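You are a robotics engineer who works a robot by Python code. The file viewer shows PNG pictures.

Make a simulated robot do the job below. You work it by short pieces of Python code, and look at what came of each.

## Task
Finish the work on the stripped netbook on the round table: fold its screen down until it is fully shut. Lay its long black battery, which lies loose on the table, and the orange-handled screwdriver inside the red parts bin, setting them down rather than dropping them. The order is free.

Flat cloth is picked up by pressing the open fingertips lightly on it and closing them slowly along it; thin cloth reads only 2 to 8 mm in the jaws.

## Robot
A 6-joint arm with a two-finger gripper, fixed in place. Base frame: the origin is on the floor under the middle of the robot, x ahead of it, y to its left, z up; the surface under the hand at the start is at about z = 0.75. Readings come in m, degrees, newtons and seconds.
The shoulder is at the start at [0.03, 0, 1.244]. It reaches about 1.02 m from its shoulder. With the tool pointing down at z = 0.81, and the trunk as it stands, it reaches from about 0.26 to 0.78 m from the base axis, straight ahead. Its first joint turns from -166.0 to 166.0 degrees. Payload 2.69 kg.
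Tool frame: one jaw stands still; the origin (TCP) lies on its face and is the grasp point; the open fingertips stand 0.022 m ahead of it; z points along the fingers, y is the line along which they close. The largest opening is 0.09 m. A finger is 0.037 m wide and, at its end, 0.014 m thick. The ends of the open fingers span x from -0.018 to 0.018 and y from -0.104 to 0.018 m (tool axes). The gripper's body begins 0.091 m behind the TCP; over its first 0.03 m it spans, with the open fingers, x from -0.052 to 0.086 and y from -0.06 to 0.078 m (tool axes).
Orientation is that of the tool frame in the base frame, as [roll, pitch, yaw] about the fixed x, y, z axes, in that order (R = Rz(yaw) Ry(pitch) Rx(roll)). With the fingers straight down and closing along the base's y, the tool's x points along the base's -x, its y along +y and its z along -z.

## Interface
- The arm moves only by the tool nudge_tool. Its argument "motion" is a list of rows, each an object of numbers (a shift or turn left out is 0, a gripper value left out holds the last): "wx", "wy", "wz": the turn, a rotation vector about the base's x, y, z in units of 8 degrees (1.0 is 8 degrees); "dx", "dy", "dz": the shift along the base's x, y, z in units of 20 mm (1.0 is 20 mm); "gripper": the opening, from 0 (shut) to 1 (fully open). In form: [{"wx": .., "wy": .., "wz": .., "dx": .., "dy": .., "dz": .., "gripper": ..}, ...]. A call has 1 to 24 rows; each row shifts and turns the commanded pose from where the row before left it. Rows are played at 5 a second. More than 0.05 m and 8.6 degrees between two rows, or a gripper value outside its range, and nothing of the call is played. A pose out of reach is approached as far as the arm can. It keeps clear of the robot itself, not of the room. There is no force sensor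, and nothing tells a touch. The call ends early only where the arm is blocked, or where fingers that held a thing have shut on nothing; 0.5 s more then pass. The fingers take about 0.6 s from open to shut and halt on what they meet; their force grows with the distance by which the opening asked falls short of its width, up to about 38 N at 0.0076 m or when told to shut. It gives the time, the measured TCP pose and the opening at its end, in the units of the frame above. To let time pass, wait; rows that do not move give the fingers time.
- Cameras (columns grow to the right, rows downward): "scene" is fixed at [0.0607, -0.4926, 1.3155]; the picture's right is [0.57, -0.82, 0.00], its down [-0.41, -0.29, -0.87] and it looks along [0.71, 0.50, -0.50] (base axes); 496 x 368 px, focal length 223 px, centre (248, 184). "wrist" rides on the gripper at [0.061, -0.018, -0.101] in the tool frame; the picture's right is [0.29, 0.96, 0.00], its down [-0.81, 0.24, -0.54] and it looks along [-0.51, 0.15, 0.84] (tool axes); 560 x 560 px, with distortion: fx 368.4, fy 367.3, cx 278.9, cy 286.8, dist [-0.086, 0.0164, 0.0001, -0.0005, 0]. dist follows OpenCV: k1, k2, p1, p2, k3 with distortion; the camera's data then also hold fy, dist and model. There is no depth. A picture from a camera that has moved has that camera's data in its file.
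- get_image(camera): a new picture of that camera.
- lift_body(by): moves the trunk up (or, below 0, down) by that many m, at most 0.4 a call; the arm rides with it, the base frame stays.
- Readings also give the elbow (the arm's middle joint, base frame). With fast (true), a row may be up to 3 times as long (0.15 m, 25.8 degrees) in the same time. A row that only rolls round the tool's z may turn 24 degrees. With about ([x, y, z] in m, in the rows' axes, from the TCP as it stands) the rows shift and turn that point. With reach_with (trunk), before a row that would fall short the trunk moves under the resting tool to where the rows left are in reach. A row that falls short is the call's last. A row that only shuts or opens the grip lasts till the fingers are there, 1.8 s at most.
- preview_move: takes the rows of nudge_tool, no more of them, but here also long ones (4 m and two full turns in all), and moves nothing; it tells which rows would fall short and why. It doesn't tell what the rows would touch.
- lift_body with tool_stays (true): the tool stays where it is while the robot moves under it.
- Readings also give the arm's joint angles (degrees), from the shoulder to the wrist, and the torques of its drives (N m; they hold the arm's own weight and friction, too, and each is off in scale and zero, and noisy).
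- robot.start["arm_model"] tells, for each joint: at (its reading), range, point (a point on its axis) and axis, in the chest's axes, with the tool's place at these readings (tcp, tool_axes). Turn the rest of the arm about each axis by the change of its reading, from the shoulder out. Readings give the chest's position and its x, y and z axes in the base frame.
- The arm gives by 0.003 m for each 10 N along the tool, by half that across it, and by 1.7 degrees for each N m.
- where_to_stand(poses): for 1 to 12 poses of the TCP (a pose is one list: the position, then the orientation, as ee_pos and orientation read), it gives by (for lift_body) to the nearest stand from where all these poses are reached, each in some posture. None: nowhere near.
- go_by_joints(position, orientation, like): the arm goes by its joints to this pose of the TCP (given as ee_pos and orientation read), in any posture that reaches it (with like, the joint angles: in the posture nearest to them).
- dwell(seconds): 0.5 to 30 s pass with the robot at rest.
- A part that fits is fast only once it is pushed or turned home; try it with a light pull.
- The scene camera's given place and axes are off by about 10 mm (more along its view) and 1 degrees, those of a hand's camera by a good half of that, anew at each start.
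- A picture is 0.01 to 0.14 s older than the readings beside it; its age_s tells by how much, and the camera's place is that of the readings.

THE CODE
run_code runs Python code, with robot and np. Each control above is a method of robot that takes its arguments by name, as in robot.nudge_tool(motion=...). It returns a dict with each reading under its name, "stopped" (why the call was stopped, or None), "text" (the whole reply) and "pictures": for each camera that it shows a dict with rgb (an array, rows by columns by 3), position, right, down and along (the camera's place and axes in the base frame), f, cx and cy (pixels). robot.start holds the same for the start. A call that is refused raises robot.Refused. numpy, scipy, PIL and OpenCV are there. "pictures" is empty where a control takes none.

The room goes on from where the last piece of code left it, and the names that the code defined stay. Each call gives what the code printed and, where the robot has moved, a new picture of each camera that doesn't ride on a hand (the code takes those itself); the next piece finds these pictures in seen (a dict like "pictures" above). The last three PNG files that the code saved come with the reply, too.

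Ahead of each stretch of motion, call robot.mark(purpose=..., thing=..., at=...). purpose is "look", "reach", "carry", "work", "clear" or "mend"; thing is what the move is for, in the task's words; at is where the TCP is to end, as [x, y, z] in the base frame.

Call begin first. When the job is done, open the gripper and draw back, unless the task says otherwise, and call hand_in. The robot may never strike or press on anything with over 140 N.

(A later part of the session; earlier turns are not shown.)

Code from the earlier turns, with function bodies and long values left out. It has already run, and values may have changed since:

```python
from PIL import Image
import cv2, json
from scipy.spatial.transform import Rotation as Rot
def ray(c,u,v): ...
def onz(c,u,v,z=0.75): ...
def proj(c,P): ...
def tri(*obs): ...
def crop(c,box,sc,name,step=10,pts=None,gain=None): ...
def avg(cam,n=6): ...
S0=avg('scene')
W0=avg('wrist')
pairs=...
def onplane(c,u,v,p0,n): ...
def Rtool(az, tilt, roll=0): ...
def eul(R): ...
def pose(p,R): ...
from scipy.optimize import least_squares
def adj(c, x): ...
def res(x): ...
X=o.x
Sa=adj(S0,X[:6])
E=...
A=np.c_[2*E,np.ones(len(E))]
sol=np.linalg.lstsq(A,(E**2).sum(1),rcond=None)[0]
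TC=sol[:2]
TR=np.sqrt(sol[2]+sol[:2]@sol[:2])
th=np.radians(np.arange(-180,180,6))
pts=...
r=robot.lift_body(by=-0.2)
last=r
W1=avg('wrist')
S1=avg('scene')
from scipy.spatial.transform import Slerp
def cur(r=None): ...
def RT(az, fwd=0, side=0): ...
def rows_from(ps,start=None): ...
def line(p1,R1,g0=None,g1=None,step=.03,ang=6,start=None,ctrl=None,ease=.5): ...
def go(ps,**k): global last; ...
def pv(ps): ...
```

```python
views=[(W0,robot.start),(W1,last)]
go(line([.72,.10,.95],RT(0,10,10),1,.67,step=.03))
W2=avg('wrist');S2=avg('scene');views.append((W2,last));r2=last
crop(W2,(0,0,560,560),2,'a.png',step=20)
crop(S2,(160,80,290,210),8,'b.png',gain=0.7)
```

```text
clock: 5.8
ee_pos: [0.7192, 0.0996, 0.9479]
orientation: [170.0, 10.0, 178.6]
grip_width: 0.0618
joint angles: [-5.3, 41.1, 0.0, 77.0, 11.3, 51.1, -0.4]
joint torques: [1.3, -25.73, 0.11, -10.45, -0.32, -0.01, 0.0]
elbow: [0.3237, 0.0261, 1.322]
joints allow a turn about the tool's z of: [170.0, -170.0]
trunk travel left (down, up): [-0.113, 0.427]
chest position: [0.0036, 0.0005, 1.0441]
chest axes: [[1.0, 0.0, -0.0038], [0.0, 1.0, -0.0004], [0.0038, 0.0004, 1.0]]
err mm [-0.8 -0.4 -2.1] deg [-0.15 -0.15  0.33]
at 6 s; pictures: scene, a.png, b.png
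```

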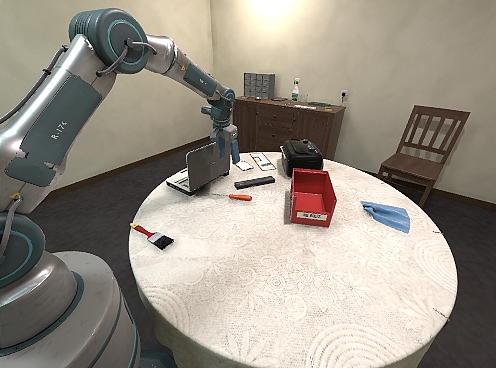

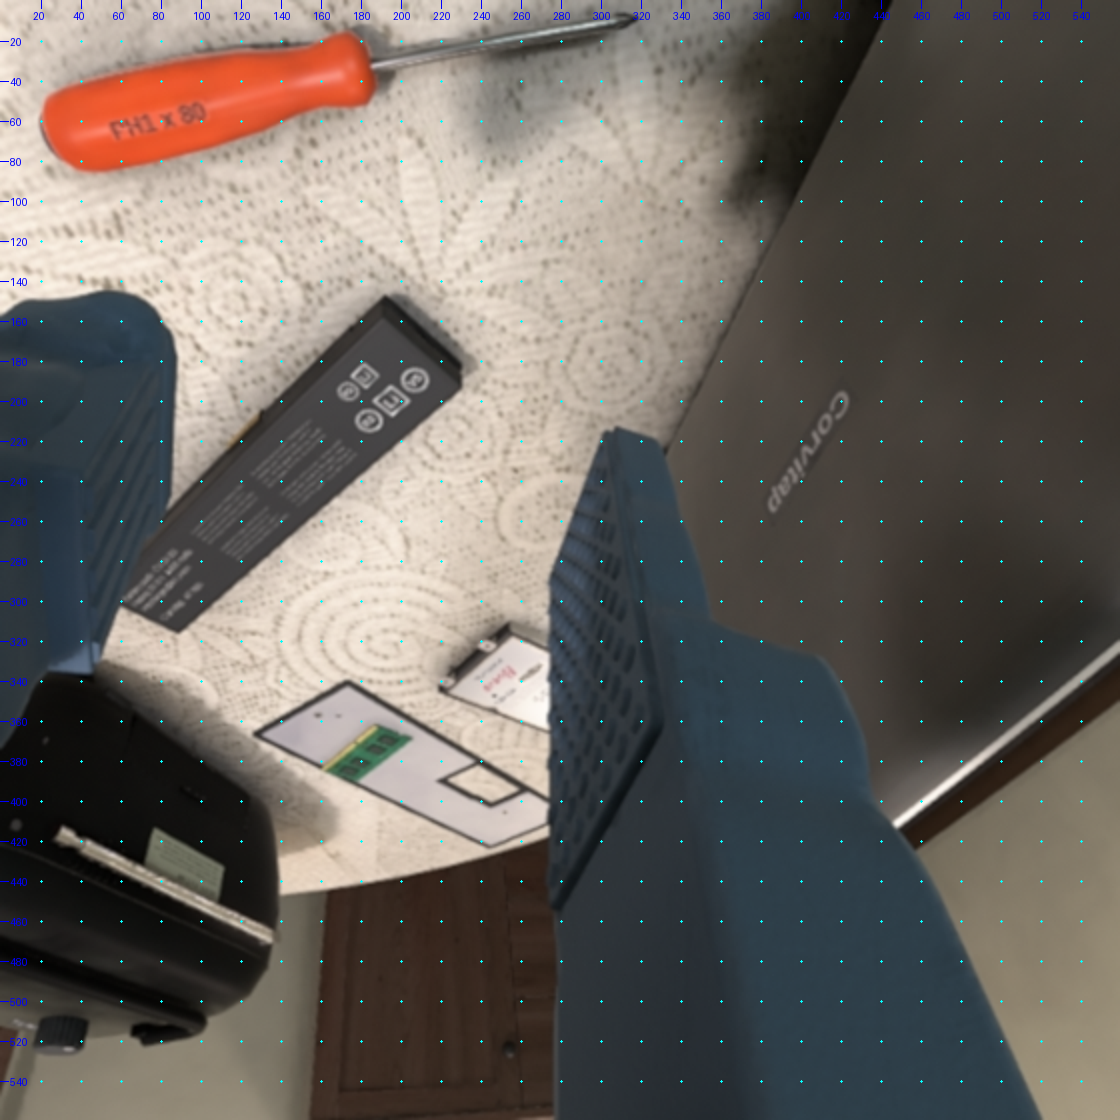

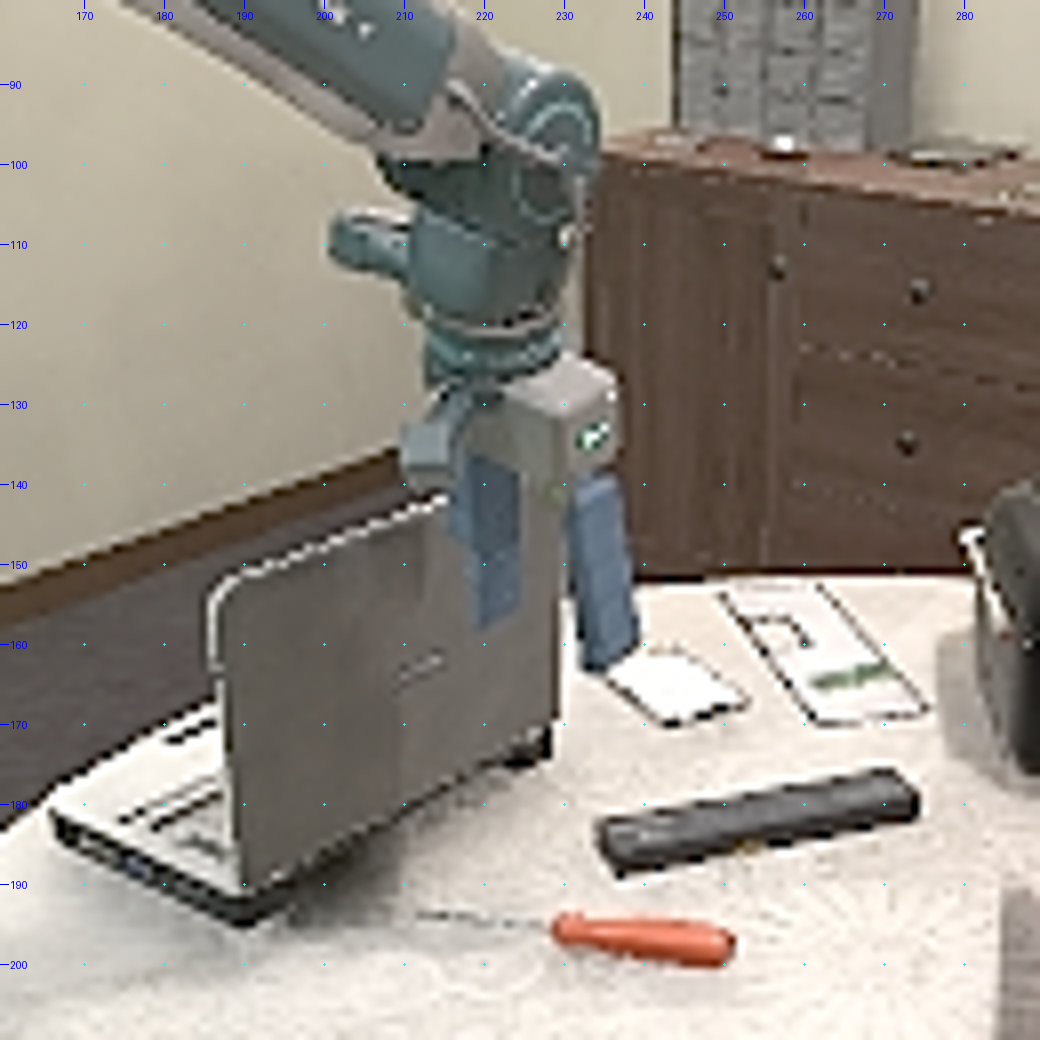

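```python
def fmask():
    m=np.full((560,560),255,np.uint8)
    cv2.fillPoly(m,[np.array([(298,208),(334,212),(362,305),(418,322),(442,395),(480,450),(525,560),(268,560),(268,286)])],0); return m
def rect(c,z=.75,x0=.35,x1=1.15,y0=-.55,y1=.45,res=.001):
    xs=np.arange(x0,x1,res);ys=np.arange(y0,y1,res);Xg,Yg=np.meshgrid(xs,ys)
    P=np.c_[Xg.ravel(),Yg.ravel(),np.full(Xg.size,z)]-c['position']
    q=np.stack([P@c['right'],P@c['down'],P@c['along']],1);a=q[:,0]/q[:,2];b=q[:,1]/q[:,2];r2=a*a+b*b
    k1,k2,p1,p2,_=c.get('dist',[0]*5);k=1+k1*r2+k2*r2*r2
    u=(a*k+2*p1*a*b+p2*(r2+2*a*a))*c['f']+c['cx'];v=(b*k+p1*(r2+2*b*b)+2*p2*a*b)*c.get('fy',c['f'])+c['cy']
    u[q[:,2]<.01]=-9
    U=u.reshape(Xg.shape).astype(np.float32);V=v.reshape(Xg.shape).astype(np.float32)
    im=cv2.remap(c['rgb'],U,V,cv2.INTER_CUBIC)
    m0=fmask() if 'dist' in c else np.full(c['rgb'].shape[:2],255,np.uint8)
    m=cv2.remap(m0,U,V,cv2.INTER_NEAREST)>0
    bl=cv2.GaussianBlur(im,(0,0),2).astype(float); m&=(bl.min(2)>110)&(bl[...,0]-bl[...,2]<55)&(bl[...,0]-bl[...,2]>-3)
    return im,m
def matches(c1,c2,xw,h=18,s=12,thr=.6):
    a1,a2=adj(c1,xw),adj(c2,xw);(i1,m1),(i2,m2)=rect(a1),rect(a2)
    def hp(i):
        g=np.log(i.mean(2)+5).astype(np.float32);return cv2.GaussianBlur(g,(0,0),1.2)-cv2.GaussianBlur(g,(0,0),4)
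    g1,g2=hp(i1),hp(i2);out=[]
    for y in range(40,960,20):
        for x in range(40,760,20):
            if m1[y-h-4:y+h+5,x-h-4:x+h+5].all() and m2[y-h-8:y+h+9,x-h-8:x+h+9].all():
                r=cv2.matchTemplate(g2[y-h-s:y+h+s+1,x-h-s:x+h+s+1],g1[y-h:y+h+1,x-h:x+h+1],cv2.TM_CCOEFF_NORMED)
                j,i=np.unravel_index(r.argmax(),r.shape)
                if r[j,i]>thr and 0<i<2*s and 0<j<2*s:
                    di=.5*(r[j,i-1]-r[j,i+1])/(r[j,i-1]-2*r[j,i]+r[j,i+1]);dj=.5*(r[j-1,i]-r[j+1,i])/(r[j-1,i]-2*r[j,i]+r[j+1,i])
                    P1=np.array([.35+x*.001,-.55+y*.001,.75]);P2=P1+[(i-s+di)*.001,(j-s+dj)*.001,0]
                    out.append(np.r_[proj(a1,P1)[0],proj(a2,P2)[0]])
    return np.array(out)
def onzN(c,uv,z):
    K=np.array([[c['f'],0,c['cx']],[0,c['fy'],c['cy']],[0,0,1.]])
    p=cv2.undistortPointsIter(np.ascontiguousarray(uv).reshape(-1,1,2),K,np.array(c['dist']),None,None,(3,50,1e-9))[:,0]
    d=p[:,:1]*c['right']+p[:,1:]*c['down']+c['along'];return c['position']+d*((z-c['position'][2])/d[:,2:])
WS=[W0,W1,W2];MM={}
def calib():
    global XW,ZT,WA
    for i in range(len(WS)):
        for j in range(i+1,len(WS)):
            if (i,j) not in MM: MM[i,j]=matches(WS[i],WS[j],XW)
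    print({k:len(v) for k,v in MM.items()})
    p0,R0=cur(robot.start); fP=np.array([[.0183,0,.022],[-.0183,0,.022]])@R0.T+p0; fU=np.array([[301.5,215],[273.5,288]])
    n=len(WS)
    def cams(x): return [adj(adj(WS[i],x[:6]),x[7+6*i:13+6*i]) for i in range(n)]
    def res(x):
        C=cams(x);r=[]
        for (i,j),m in MM.items():
            if len(m)>3: r.append(((onzN(C[i],m[:,:2],x[6])-onzN(C[j],m[:,2:],x[6]))[:,:2]).ravel()/.0006)
        r+=[(proj(adj(W0,x[:6]),fP)-fU).ravel()/3,x[:3]/.004,x[3:6]/.008,[(x[6]-.75)/.006]]
        for i in range(n): r+=[x[7+6*i:10+6*i]/.0005,x[10+6*i:13+6*i]/.0015]
        return np.concatenate(r)
    x0=np.zeros(7+6*n);x0[:6]=XW;x0[6]=.75
    o=least_squares(res,x0,loss='soft_l1',x_scale=.001);XW=o.x[:6];ZT=o.x[6];WA=cams(o.x)
    print(XW.round(4),ZT.round(4),np.sqrt(np.mean(o.fun**2)),o.fun[-6*n-11:].round(1))
XW=X[6:12];calib()
crop(W2,(50,130,250,330),6,'a.png',gain=.6)
```

```text
{(0, 1): 189, (0, 2): 12, (1, 2): 10}
[-0.0045 -0.0032  0.0028 -0.0112  0.018  -0.0092] 0.7586 0.27102676169746337 [ 0.3 -1.3 -0.8  2.2 -1.1 -0.8  0.7 -1.4  2.2 -1.1  1.4  0.4  0.1  1.1
  0.   0.  -0.  -0.5 -0.8 -1.4  0.3  0.1 -0.1  0.1  0.5  0.2 -0.5  0.2
  0. ]
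at 6 s; pictures: a.png
```

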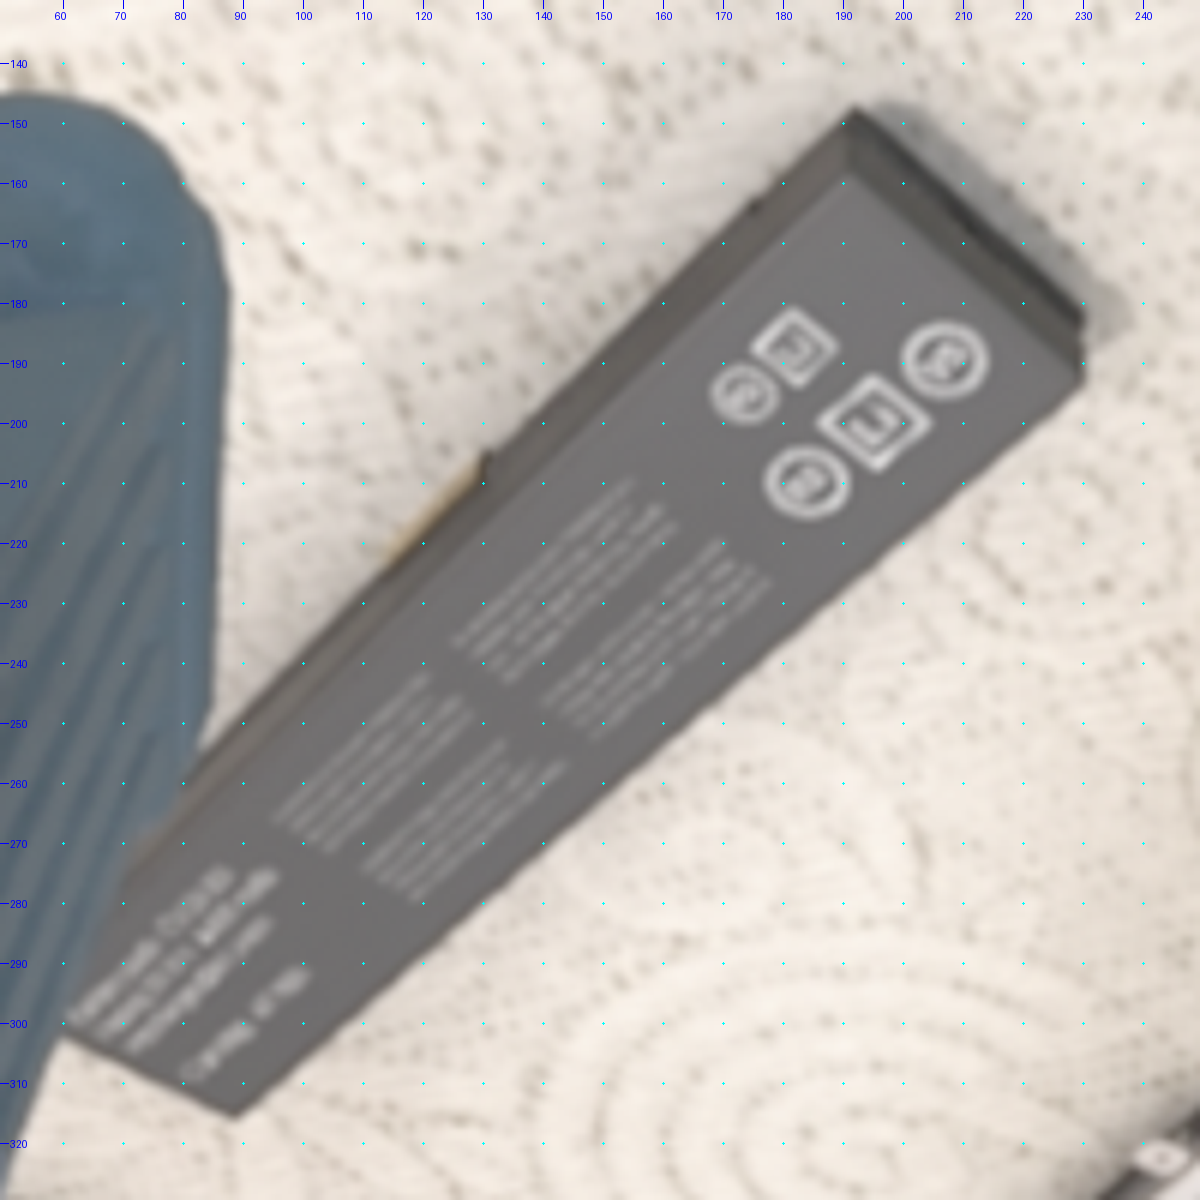

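```python
MM={};calib()
p0,R0=cur(robot.start)
fP=np.array([[x,y,z] for x in (.0183,-.0183) for y in (0,) for z in (.022,0,-.022,-.03,-.05)]+[[.0183,.014,.022],[.0183,.018,-.022]])
print(np.c_[fP,proj(W0,fP@R0.T+p0),proj(adj(W0,XW),fP@R0.T+p0)].round(3))
crop(adj(W0,XW),(250,195,450,560),3,'a.png',step=20,gain=.6,pts=fP@R0.T+p0)
crop(W0,(250,195,450,560),3,'b.png',step=20,gain=.6,pts=fP@R0.T+p0)
ims=[rect(c,ZT)[0] for c in WA]
Image.fromarray(np.concatenate(ims,1)[::-1]).resize((1920,800)).save('c.png')
```

```text
{(0, 1): 188, (0, 2): 9, (1, 2): 8}
[-0.0044 -0.0032  0.0029 -0.0115  0.0176 -0.0093] 0.7586 0.26609895171618847 [ 0.3 -1.3 -0.8  2.2 -1.1 -0.8  0.7 -1.4  2.2 -1.2  1.4  0.4  0.1  1.1
  0.1  0.1 -0.1 -0.6 -0.7 -1.3  0.3  0.1 -0.2  0.1  0.5  0.2 -0.5  0.1
  0.1]
[[ 1.80000e-02  0.00000e+00  2.20000e-02  2.95029e+02  2.07519e+02
   3.02539e+02  2.11023e+02]
 [ 1.80000e-02  0.00000e+00  0.00000e+00  2.97791e+02  2.33323e+02
   3.07386e+02  2.38968e+02]
 [ 1.80000e-02  0.00000e+00 -2.20000e-02  3.01653e+02  2.69760e+02
   3.14202e+02  2.78668e+02]
 [ 1.80000e-02  0.00000e+00 -3.00000e-02  3.03463e+02  2.86986e+02
   3.17412e+02  2.97526e+02]
 [ 1.80000e-02  0.00000e+00 -5.00000e-02  3.09465e+02  3.44822e+02
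   3.28112e+02  3.61178e+02]
 [-1.80000e-02  0.00000e+00  2.20000e-02  2.66625e+02  2.90739e+02
   2.71058e+02  2.94726e+02]
 [-1.80000e-02  0.00000e+00  0.00000e+00  2.64880e+02  3.24924e+02
   2.70552e+02  3.30826e+02]
 [-1.80000e-02  0.00000e+00 -2.20000e-02  2.62588e+02  3.70275e+02
   2.69893e+02  3.78849e+02]
 [-1.80000e-02  0.00000e+00 -3.00000e-02  2.61570e+02  3.90585e+02
   2.69602e+02  4.00395e+02]
 [-1.80000e-02  0.00000e+00 -5.00000e-02  2.58427e+02  4.53921e+02
   2.68714e+02  4.67692e+02]
 [ 1.80000e-02  1.40000e-02  2.20000e-02  3.32221e+02  2.18414e+02
   3.40114e+02  2.22554e+02]
 [ 1.80000e-02  1.80000e-02 -2.20000e-02  3.67593e+02  2.87296e+02
   3.80736e+02  2.96852e+02]]
at 6 s; pictures: a.png, b.png, c.png
```

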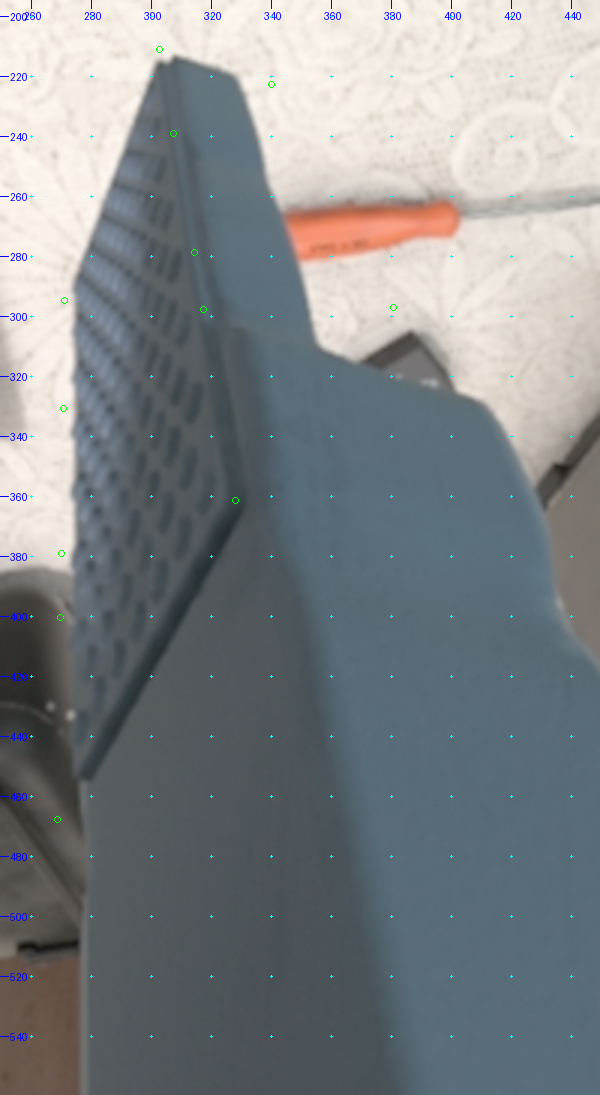

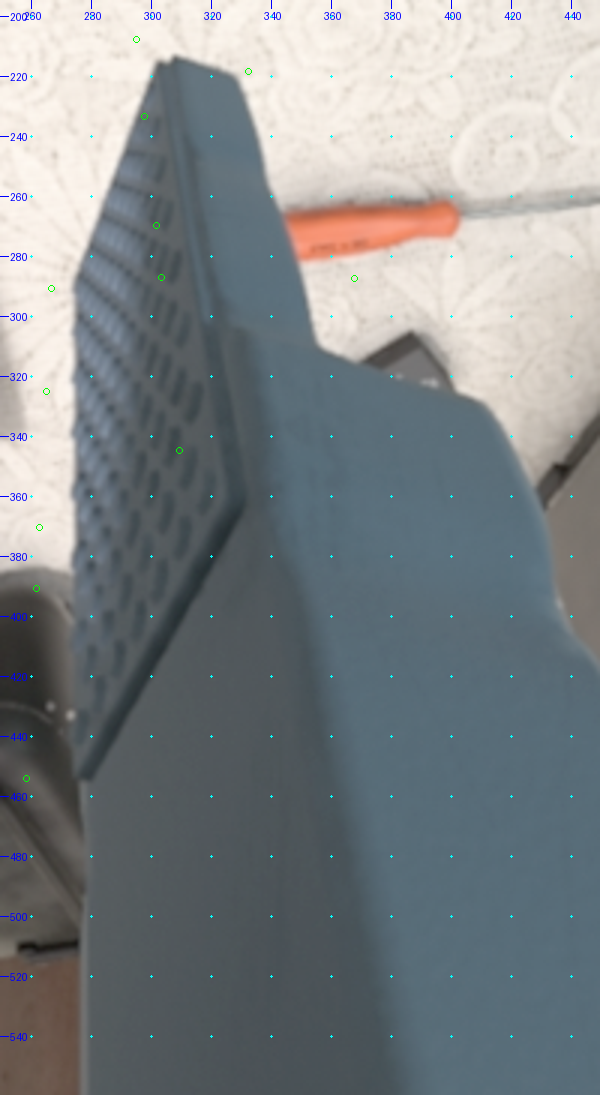

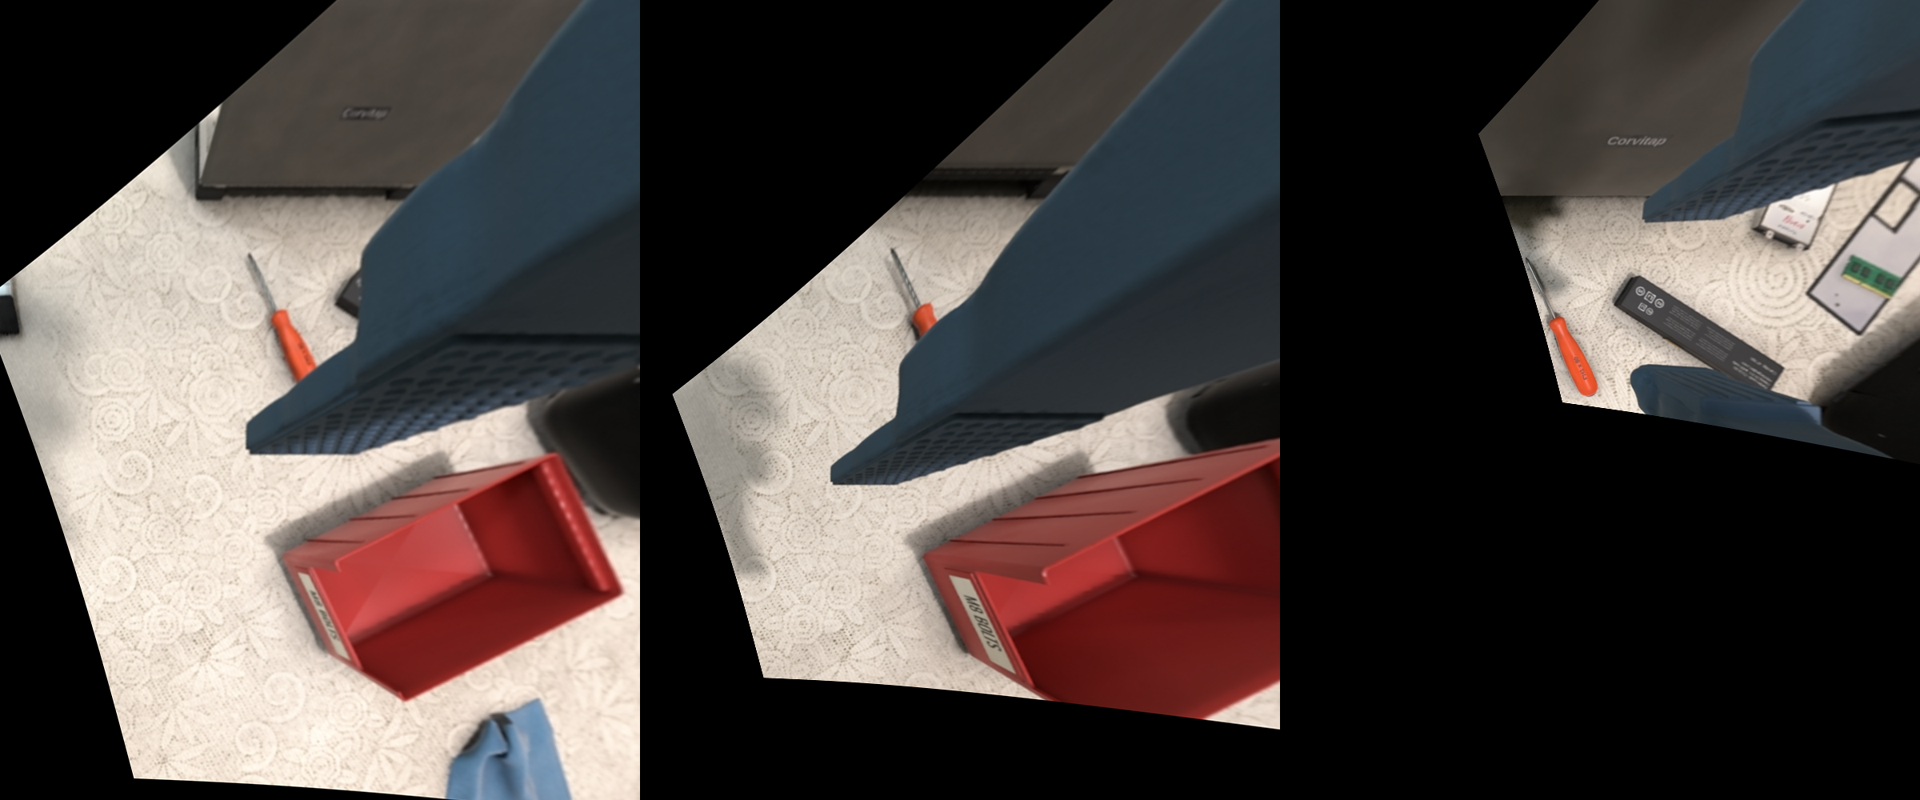

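```python
import inspect
def calib(sp=.0009,sr=.002):
    global XW,ZT,WA
    for i in range(len(WS)):
        for j in range(i+1,len(WS)):
            if (i,j) not in MM: MM[i,j]=matches(WS[i],WS[j],XW)
    print({k:len(v) for k,v in MM.items() if len(v)})
    p0,R0=cur(robot.start); fP=np.array([[.016,0,.022],[-.016,0,.022]])@R0.T+p0; fU=np.array([[301.5,215],[273.5,288]])
    n=len(WS)
    def cams(x): return [adj(adj(WS[i],x[:6]),x[7+6*i:13+6*i]) for i in range(n)]
    def res(x):
        C=cams(x);r=[]
        for (i,j),m in MM.items():
            if len(m)>3: r.append(((onzN(C[i],m[:,:2],x[6])-onzN(C[j],m[:,2:],x[6]))[:,:2]).ravel()/.0005)
        r+=[(proj(adj(W0,x[:6]),fP)-fU).ravel()/2,x[:3]/.004,x[3:6]/.008,[(x[6]-.75)/.006]]
        for i in range(n): r+=[x[7+6*i:10+6*i]/sp,x[10+6*i:13+6*i]/sr]
        return np.concatenate(r)
    x0=np.zeros(7+6*n);x0[:6]=XW;x0[6]=.75
    o=least_squares(res,x0,loss='soft_l1',x_scale=.001);XW=o.x[:6];ZT=o.x[6];WA=cams(o.x)
    print(XW.round(4),ZT.round(4),np.sqrt(np.mean(o.fun**2)),o.fun[-6*n-11:].round(1))
calib()
obs={'bin top far L':[(0,237,391.5),(1,222,536.5)],'bin top far R':[(0,142,400),(1,92,541)],'bin top near L':[(0,194.5,253.5),(1,143.5,390)],'bin bot near L':[(0,208.5,215),(1,176,293.5)],'bin bot near R':[(0,118,227.5),(1,48,310)],
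'floor far R':[(0,164,343.5),(1,128,443.5)],'label bl':[(0,190.5,223),(1,146,314)],'label tr':[(0,110,242.5),(1,25.5,344.5)],
'sd tip':[(0,453,261),(1,525.5,350),(2,318,9)],'sd neck':[(0,403,267.5),(1,455.5,359),(2,186,33.5)],'logo':[(0,490.5,351),(2,402,227)],'batc':[(0,387,304.5),(2,192,147)]}
PT={}
for k,v in obs.items():
    PT[k],e=tri(*[(WA[i],a,b) for i,a,b in v]);print(k,PT[k],e)
ext=[]
for rr,uv in [(robot.start,(257,135)),(views[1][1],(255,199.5)),(r2,(220.5,158))]:
    p_,R_=cur(rr);ext.append((p_+R_@[.017,0,.022],uv))
def res(x):
    s=adj(S0,x);return np.r_[np.concatenate([proj(s,PT[k])[0]-pairs[k][0] for k in PT]+[proj(s,a)[0]-b for a,b in ext])/.6,x[:3]/.01,x[3:]/.017]
o=least_squares(res,X[:6],loss='soft_l1');XS=o.x;print(XS.round(4),o.fun.round(1));Sa=adj(S0,XS)
for k in('nbc','nbfoot','bin top near R'): print(k,tri((Sa,*pairs[k][0]),(WA[0],*pairs[k][1])))
for a in [(190,195.7),(228.5,174),(166.5,185)]: print(onz(Sa,*a,ZT+.003))
def plane(c,a,b):
    o,d1=ray(c,*a);_,d2=ray(c,*b);n=np.cross(d1,d2);return o,n/np.linalg.norm(n)
pl=plane(Sa,(189,150.7),(227,136.2))
print('top edge',onplane(WA[2],449,414,*pl),onplane(WA[2],559,326,*pl),onplane(WA[0],474,457,*pl),onplane(WA[0],559,372,*pl))
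pl=plane(WA[0],(521.5,242.5),(431,365))
print('bottom edge',onplane(WA[2],445,0,*pl),onplane(WA[2],332,225,*pl),onplane(Sa,190,190.5,*pl),onplane(Sa,229,169.5,*pl))
for a in [(165.3,179.8),(166.5,185),(189,191.5),(187.8,189),(185.3,156),(186.8,156)]: print(a,onplane(Sa,*a,[.595,0,0],[1,0,0]))
```

```text
{(0, 1): 188, (0, 2): 9, (1, 2): 8}
[-0.0046 -0.0025  0.0035 -0.0109  0.0166 -0.0084] 0.7582 0.2252493657796354 [-0.2 -0.2  0.   0.2 -1.1 -0.6  0.9 -1.4  2.1 -1.   1.4  0.4  0.1  0.5
  0.   0.1 -0.1 -0.3 -0.6 -0.8  0.   0.2 -0.1 -0.1  0.4  0.3 -0.3 -0.1
  0. ]
bin top far L [ 0.9047 -0.1411  0.8823] [0.0003, 0.0003]
bin top far R [ 0.9685 -0.2732  0.8815] [0.0002, 0.0002]
bin top near L [ 0.699  -0.2416  0.88  ] [0.0006, 0.0006]
bin bot near L [ 0.7018 -0.2444  0.7596] [0.0003, 0.0003]
bin bot near R [ 0.7567 -0.3646  0.7638] [0.0003, 0.0003]
floor far R [ 0.9567 -0.2697  0.7651] [0.0002, 0.0002]
label bl [ 0.7034 -0.2623  0.7969] [0.0001, 0.0001]
label tr [ 0.7505 -0.3563  0.8189] [0.0001, 0.0001]
sd tip [0.658  0.124  0.7696] [0.0009, 0.0003, 0.0007]
sd neck [0.6912 0.053  0.7713] [0.0003, 0.0008, 0.0008]
logo [0.7264 0.1759 0.8823] [0.0001, 0.0001]
batc [0.7673 0.0677 0.7601] [0.0003, 0.0003]
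[ 0.0035  0.0117  0.0108  0.0079 -0.0051 -0.0224] [ 0.5  0.1 -0.   0.   1.5 -0.4  0.3  0.5 -2.4 -1.4  0.2  0.6 -0.2 -0.5
  0.7 -0.7 -0.2 -0.2 -0.  -0.2  0.  -0.8 -0.8  0.1  0.2  0.5 -0.7  0.6
  0.1  2.3  0.3  1.2  1.1  0.5 -0.3 -1.3]
nbc (array([0.5918, 0.1854, 0.7953]), [0.0004, 0.0004])
nbfoot (array([0.5946, 0.1944, 0.764 ]), [0.0009, 0.0009])
bin top near R (array([ 0.7621, -0.3733,  0.8818]), [0.0, 0.0])
[0.59729124 0.19671918 0.76117295]
[0.86384898 0.19830732 0.76117295]
[0.59365733 0.35840597 0.76117295]
top edge [ 3.4038058   2.96764555 -0.37018747] [1.01336163 0.87422594 0.63666483] [0.83298119 0.17181715 0.98008046] [0.66864025 0.17314102 0.97795386]
bottom edge [0.6293576  0.18386349 0.7970982 ] [0.78757747 0.18332033 0.79579515] [0.59403584 0.18778857 0.7930983 ] [0.84622573 0.17876993 0.80021799]
(165.3, 179.8) [0.595      0.36237643 0.78768807]
(166.5, 185) [0.595      0.36057172 0.75980308]
(189, 191.5) [0.595      0.19679796 0.78417122]
(187.8, 189) [0.595      0.20276148 0.79478871]
(185.3, 156) [0.595      0.19019759 0.95315409]
(186.8, 156) [0.595      0.180865   0.95553745]
at 6 s; pictures: none, as the robot has not moved
```

```python
H=np.array([.195,.792]);CP=np.array([0,.011,.022])
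def lidpose(th,rho=.15,t=.010,fwd=0,side=20):
    a=np.radians(th);yz=H+rho*np.array([np.cos(a),np.sin(a)])+t*np.array([-np.sin(a),np.cos(a)]);R=RT(0,fwd,side)
    return (np.r_[.726,yz]-R@CP,R)
ps=line(*lidpose(99),step=.016,ang=4)+[lidpose(t) for t in np.linspace(95,22,18)]
print(len(ps));pv(ps)
robot.mark(purpose='work',thing='netbook screen',at=[float(v) for v in lidpose(0)[0]])
go(ps)
W3=avg('wrist');S3=avg('scene');r3=last
crop(W3,(0,0,560,560),2,'a.png',step=20)
crop(S3,(145,110,275,210),9,'b.png',gain=0.7)
```

```text
22
every row is in reach
clock: 10.7
ee_pos: [0.7254, 0.315, 0.8741]
orientation: [160.0, -0.4, 179.7]
grip_width: 0.0618
joint angles: [-18.5, 59.8, 0.0, 53.6, 21.6, 61.7, 9.3]
joint torques: [0.97, -30.36, 0.14, -10.14, 0.01, 0.16, 0.04]
elbow: [0.3824, 0.1201, 1.2146]
joints allow a turn about the tool's z of: [160.0, -180.0]
trunk travel left (down, up): [-0.113, 0.427]
chest position: [0.004, 0.0017, 1.0433]
chest axes: [[1.0, 0.0, -0.0041], [0.0, 1.0, -0.0013], [0.0041, 0.0013, 1.0]]
err mm [-0.6  2.5 -0.3] deg [ 0.   0.4 -0.3]
at 11 s; pictures: scene, a.png, b.png
```

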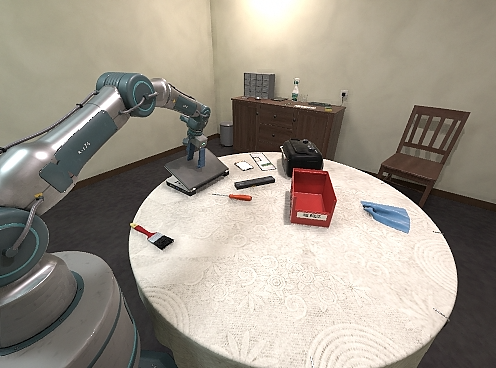

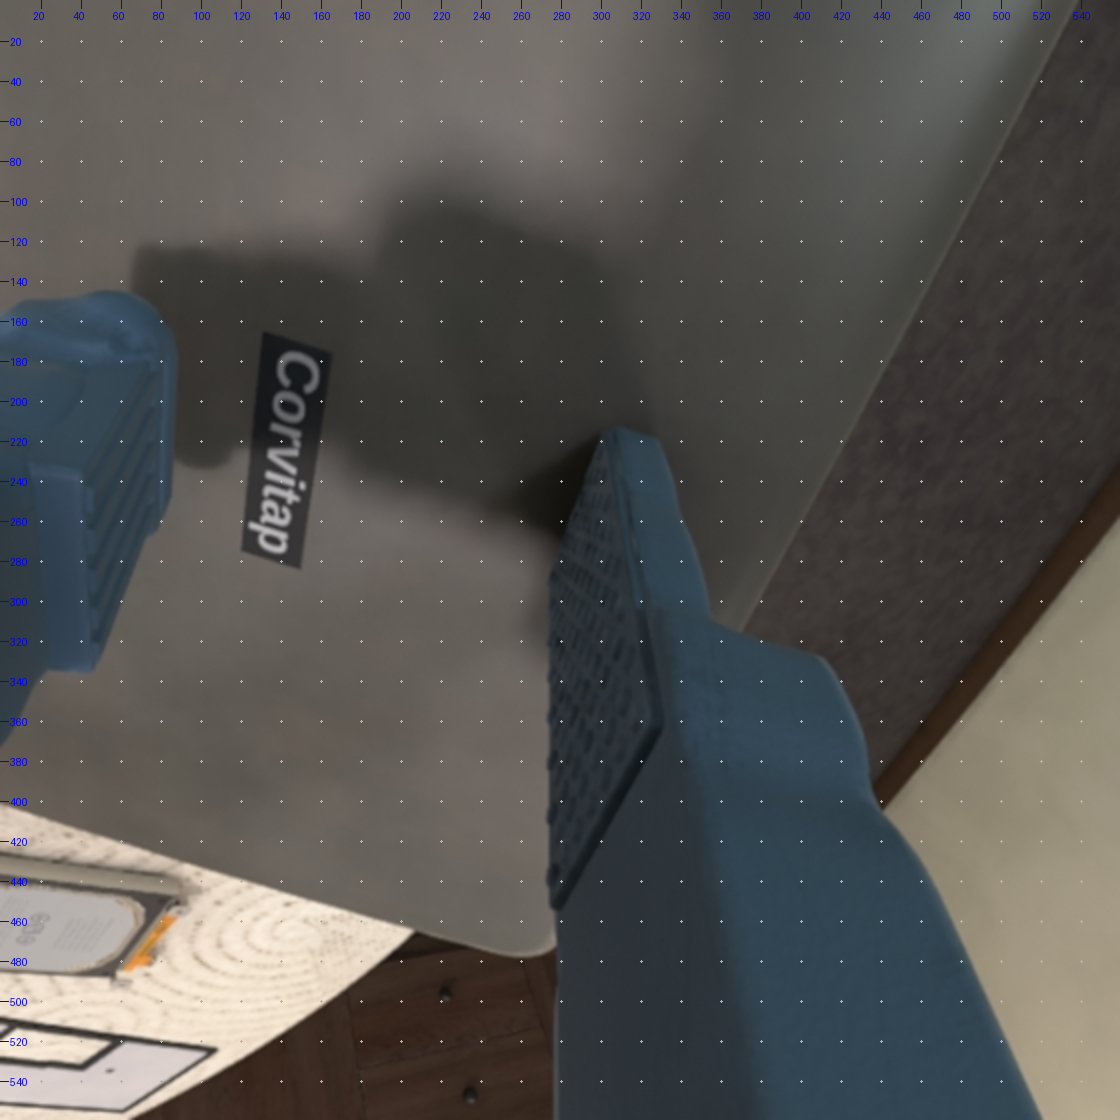

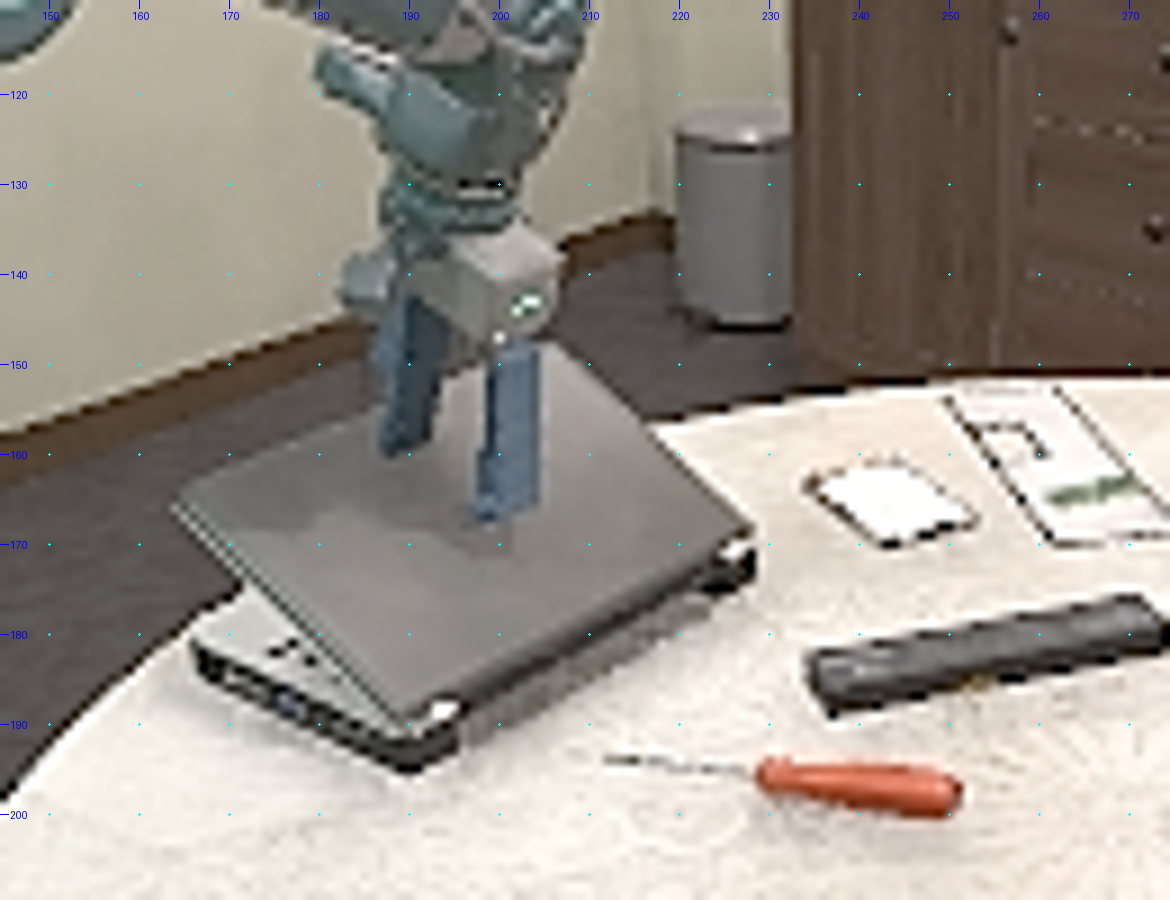

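```python
ps=[(lidpose(t)[0]+[0,.0025,0],lidpose(t)[1]) for t in (18.5,14.5,10.5,7,4,2,.5,-.7)]
go(ps)
W4=avg('wrist');S4=avg('scene');r4=last
crop(W4,(0,0,560,560),2,'a.png',step=20)
crop(S4,(150,135,250,205),12,'b.png',gain=0.7)
```

```text
clock: 12.6
ee_pos: [0.727, 0.3275, 0.8277]
orientation: [161.6, 0.5, 179.9]
grip_width: 0.0619
joint angles: [-20.1, 64.4, 0.0, 51.6, 20.1, 58.4, 10.2]
joint torques: [1.2, -18.1, 0.18, -4.76, -0.47, -0.12, -0.12]
elbow: [0.3875, 0.1332, 1.1848]
joints allow a turn about the tool's z of: [160.0, -180.0]
trunk travel left (down, up): [-0.113, 0.427]
chest position: [0.0028, -0.0002, 1.0445]
chest axes: [[1.0, 0.0, -0.0022], [0.0, 1.0, -0.0007], [0.0022, 0.0007, 1.0]]
err mm [ 1.  -2.2 10.6] deg [-1.6  -0.5  -0.11]
at 13 s; pictures: scene, a.png, b.png
```

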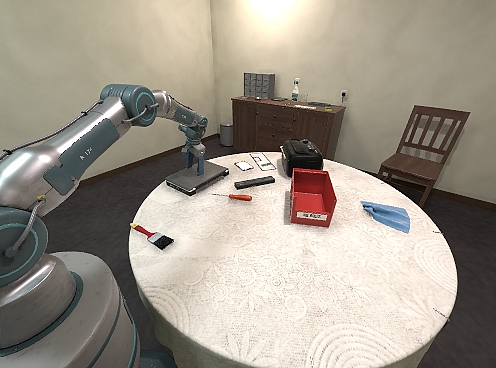

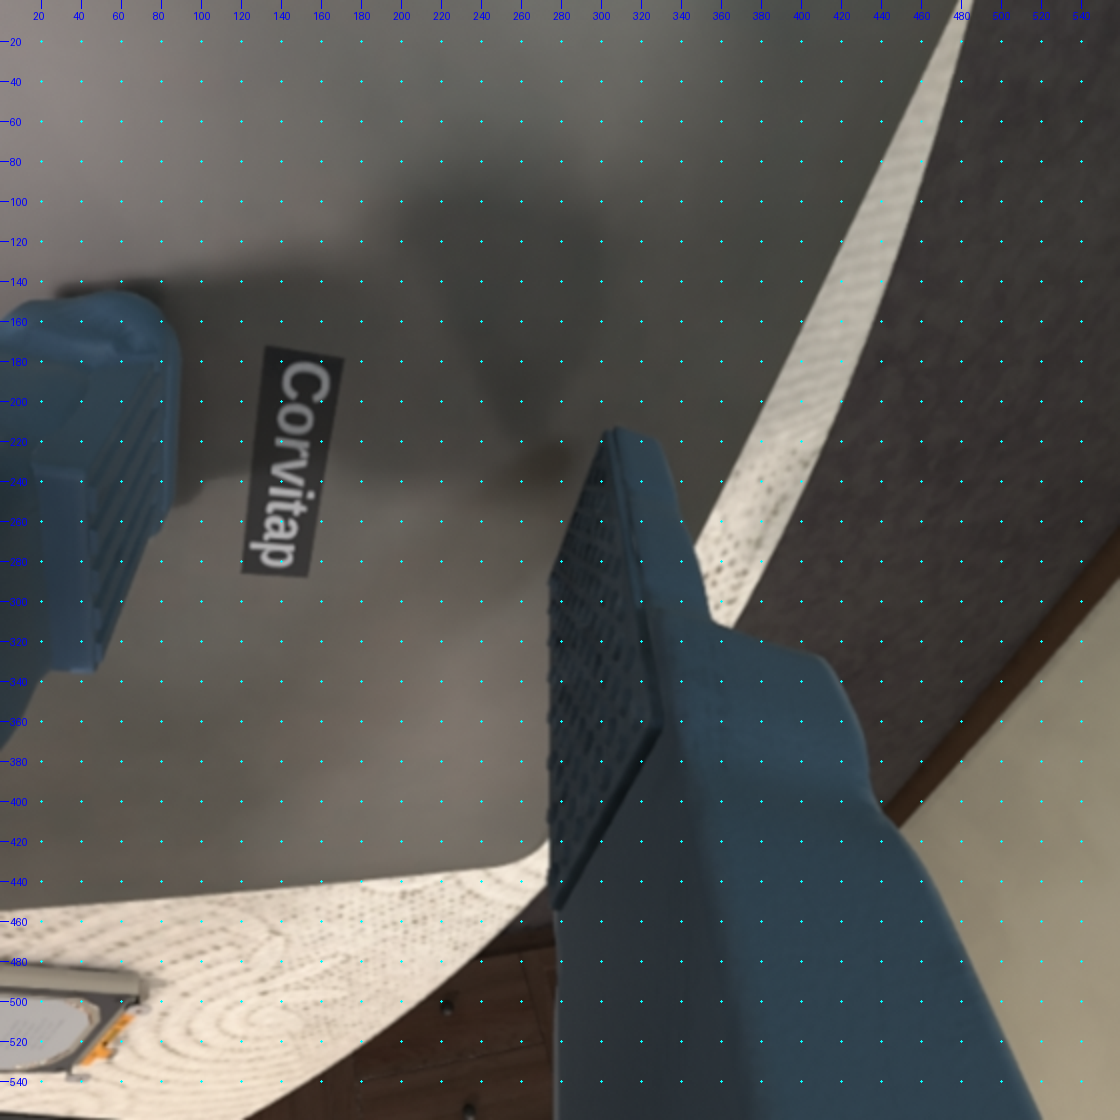

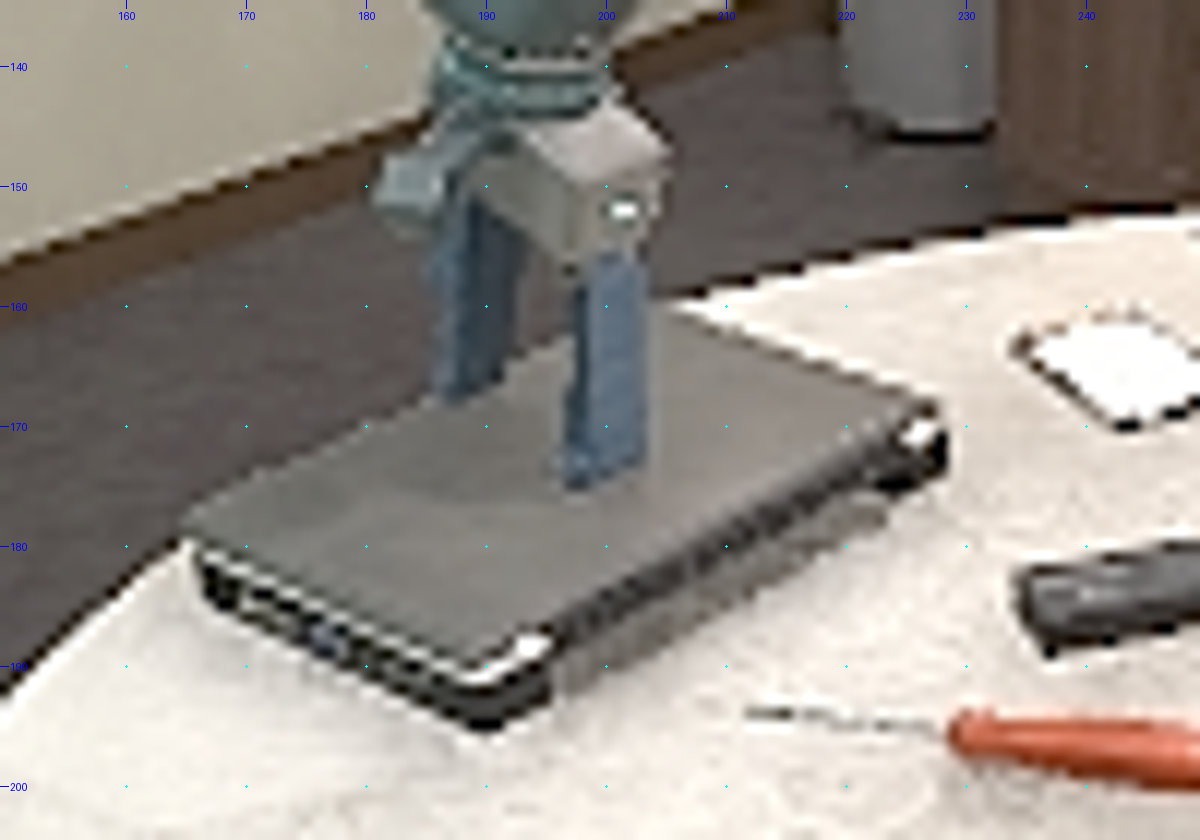

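```python
c=WA[2]
b0=onz(c,192,147,ZT);print(b0)
o_,d_=ray(c,190.7,158.7);t=((b0-o_)[:2]@d_[:2])/(d_[:2]@d_[:2]);print('top corner',o_+t*d_)
for zb in (.774,.778,.782):
    Q=np.array([onz(c,*a,zb) for a in [(190.7,158.7),(230.3,192.5),(88.5,316),(59,301.5),(70,277)]]);print(zb,Q.round(4))
    e=(Q[2]-Q[1]);L=np.linalg.norm(e);e/=L;n=np.array([-e[1],e[0],0]);print('L',L,'ang',np.degrees(np.arctan2(e[1],e[0])),((Q-Q[1])@np.c_[e,n]).round(4).tolist(),(b0-Q[1])@np.c_[e,n])
print('sd',[onz(c,*a,.7715).round(4) for a in [(20,66),(186,33.5),(318,9),(55,34),(62,84.5),(140,23),(146,56),(173,16),(178,52)]])
print('far top',tri((Sa,271,175.4),(c,88.5,316)),'near top',tri((Sa,233.7,182.5),(c,230.3,192.5)))
crop(W1,(0,280,250,555),4,'a.png',gain=.6)
crop(W2,(370,180,440,270),10,'b.png',gain=.7)
# lid height from logo
for z in (.79,.795,.80):
    a=adj(W4,XW);Q=np.array([onz(a,*u,z) for u in [(132,172),(171,178.5),(153,288),(120,286),(0,454),(240,433),(479,0),(347,272)]]);print(z,Q.round(4).tolist())
```

```text
[0.76781369 0.06783822 0.75817295]
top corner [0.76781026 0.06790984 0.77750249]
0.774 [[ 0.7695  0.068   0.774 ]
 [ 0.7904  0.1019  0.774 ]
 [ 0.9609 -0.007   0.774 ]
 [ 0.9436 -0.0334  0.774 ]
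 [ 0.9077 -0.0209  0.774 ]]
L 0.20236241481279593 ang -32.57414032740828 [[0.0007, -0.0398], [0.0, 0.0], [0.2024, -0.0], [0.202, -0.0315], [0.165, -0.0403]] [-0.00065474 -0.04084128]
0.778 [[ 0.7676  0.0679  0.778 ]
 [ 0.788   0.1013  0.778 ]
 [ 0.9559 -0.006   0.778 ]
 [ 0.9389 -0.0319  0.778 ]
 [ 0.9036 -0.0196  0.778 ]]
L 0.1991915996927658 ang -32.57414032740829 [[0.0007, -0.0392], [0.0, 0.0], [0.1992, 0.0], [0.1989, -0.031], [0.1625, -0.0397]] [ 0.000956   -0.03906885]
0.782 [[ 0.7656  0.0678  0.782 ]
 [ 0.7857  0.1006  0.782 ]
 [ 0.9509 -0.0049  0.782 ]
 [ 0.9342 -0.0304  0.782 ]
 [ 0.8994 -0.0183  0.782 ]]
L 0.19602078457273564 ang -32.57414032740829 [[0.0007, -0.0385], [0.0, 0.0], [0.196, -0.0], [0.1957, -0.0305], [0.1599, -0.039]] [ 0.00256673 -0.03729642]
sd [array([ 0.7337, -0.0413,  0.7715]), array([0.6919, 0.0525, 0.7715]), array([0.6574, 0.1241, 0.7715]), array([ 0.7109, -0.0203,  0.7715]), array([ 0.7391, -0.0176,  0.7715]), array([0.6933, 0.0263, 0.7715]), array([0.7102, 0.0312, 0.7715]), array([0.6849, 0.044 , 0.7715]), array([0.7031, 0.0495, 0.7715])]
far top (array([ 0.9562, -0.0061,  0.7788]), [0.0009, 0.0009]) near top (array([0.7891, 0.1018, 0.7758]), [0.0003, 0.0003])
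0.79 [[0.7122, 0.2828, 0.79], [0.7121, 0.2951, 0.79], [0.7578, 0.2951, 0.79], [0.7578, 0.2828, 0.79], [0.869, 0.2315, 0.79], [0.8685, 0.3604, 0.79], [0.6301, 0.3804, 0.79], [0.7415, 0.3798, 0.79]]
0.795 [[0.7103, 0.2826, 0.795], [0.7102, 0.2944, 0.795], [0.754, 0.2944, 0.795], [0.754, 0.2826, 0.795], [0.8606, 0.2334, 0.795], [0.8601, 0.357, 0.795], [0.6316, 0.3762, 0.795], [0.7385, 0.3756, 0.795]]
0.8 [[0.7084, 0.2824, 0.8], [0.7084, 0.2937, 0.8], [0.7502, 0.2937, 0.8], [0.7503, 0.2824, 0.8], [0.8523, 0.2353, 0.8], [0.8518, 0.3536, 0.8], [0.6331, 0.372, 0.8], [0.7354, 0.3714, 0.8]]
at 13 s; pictures: a.png, b.png
```

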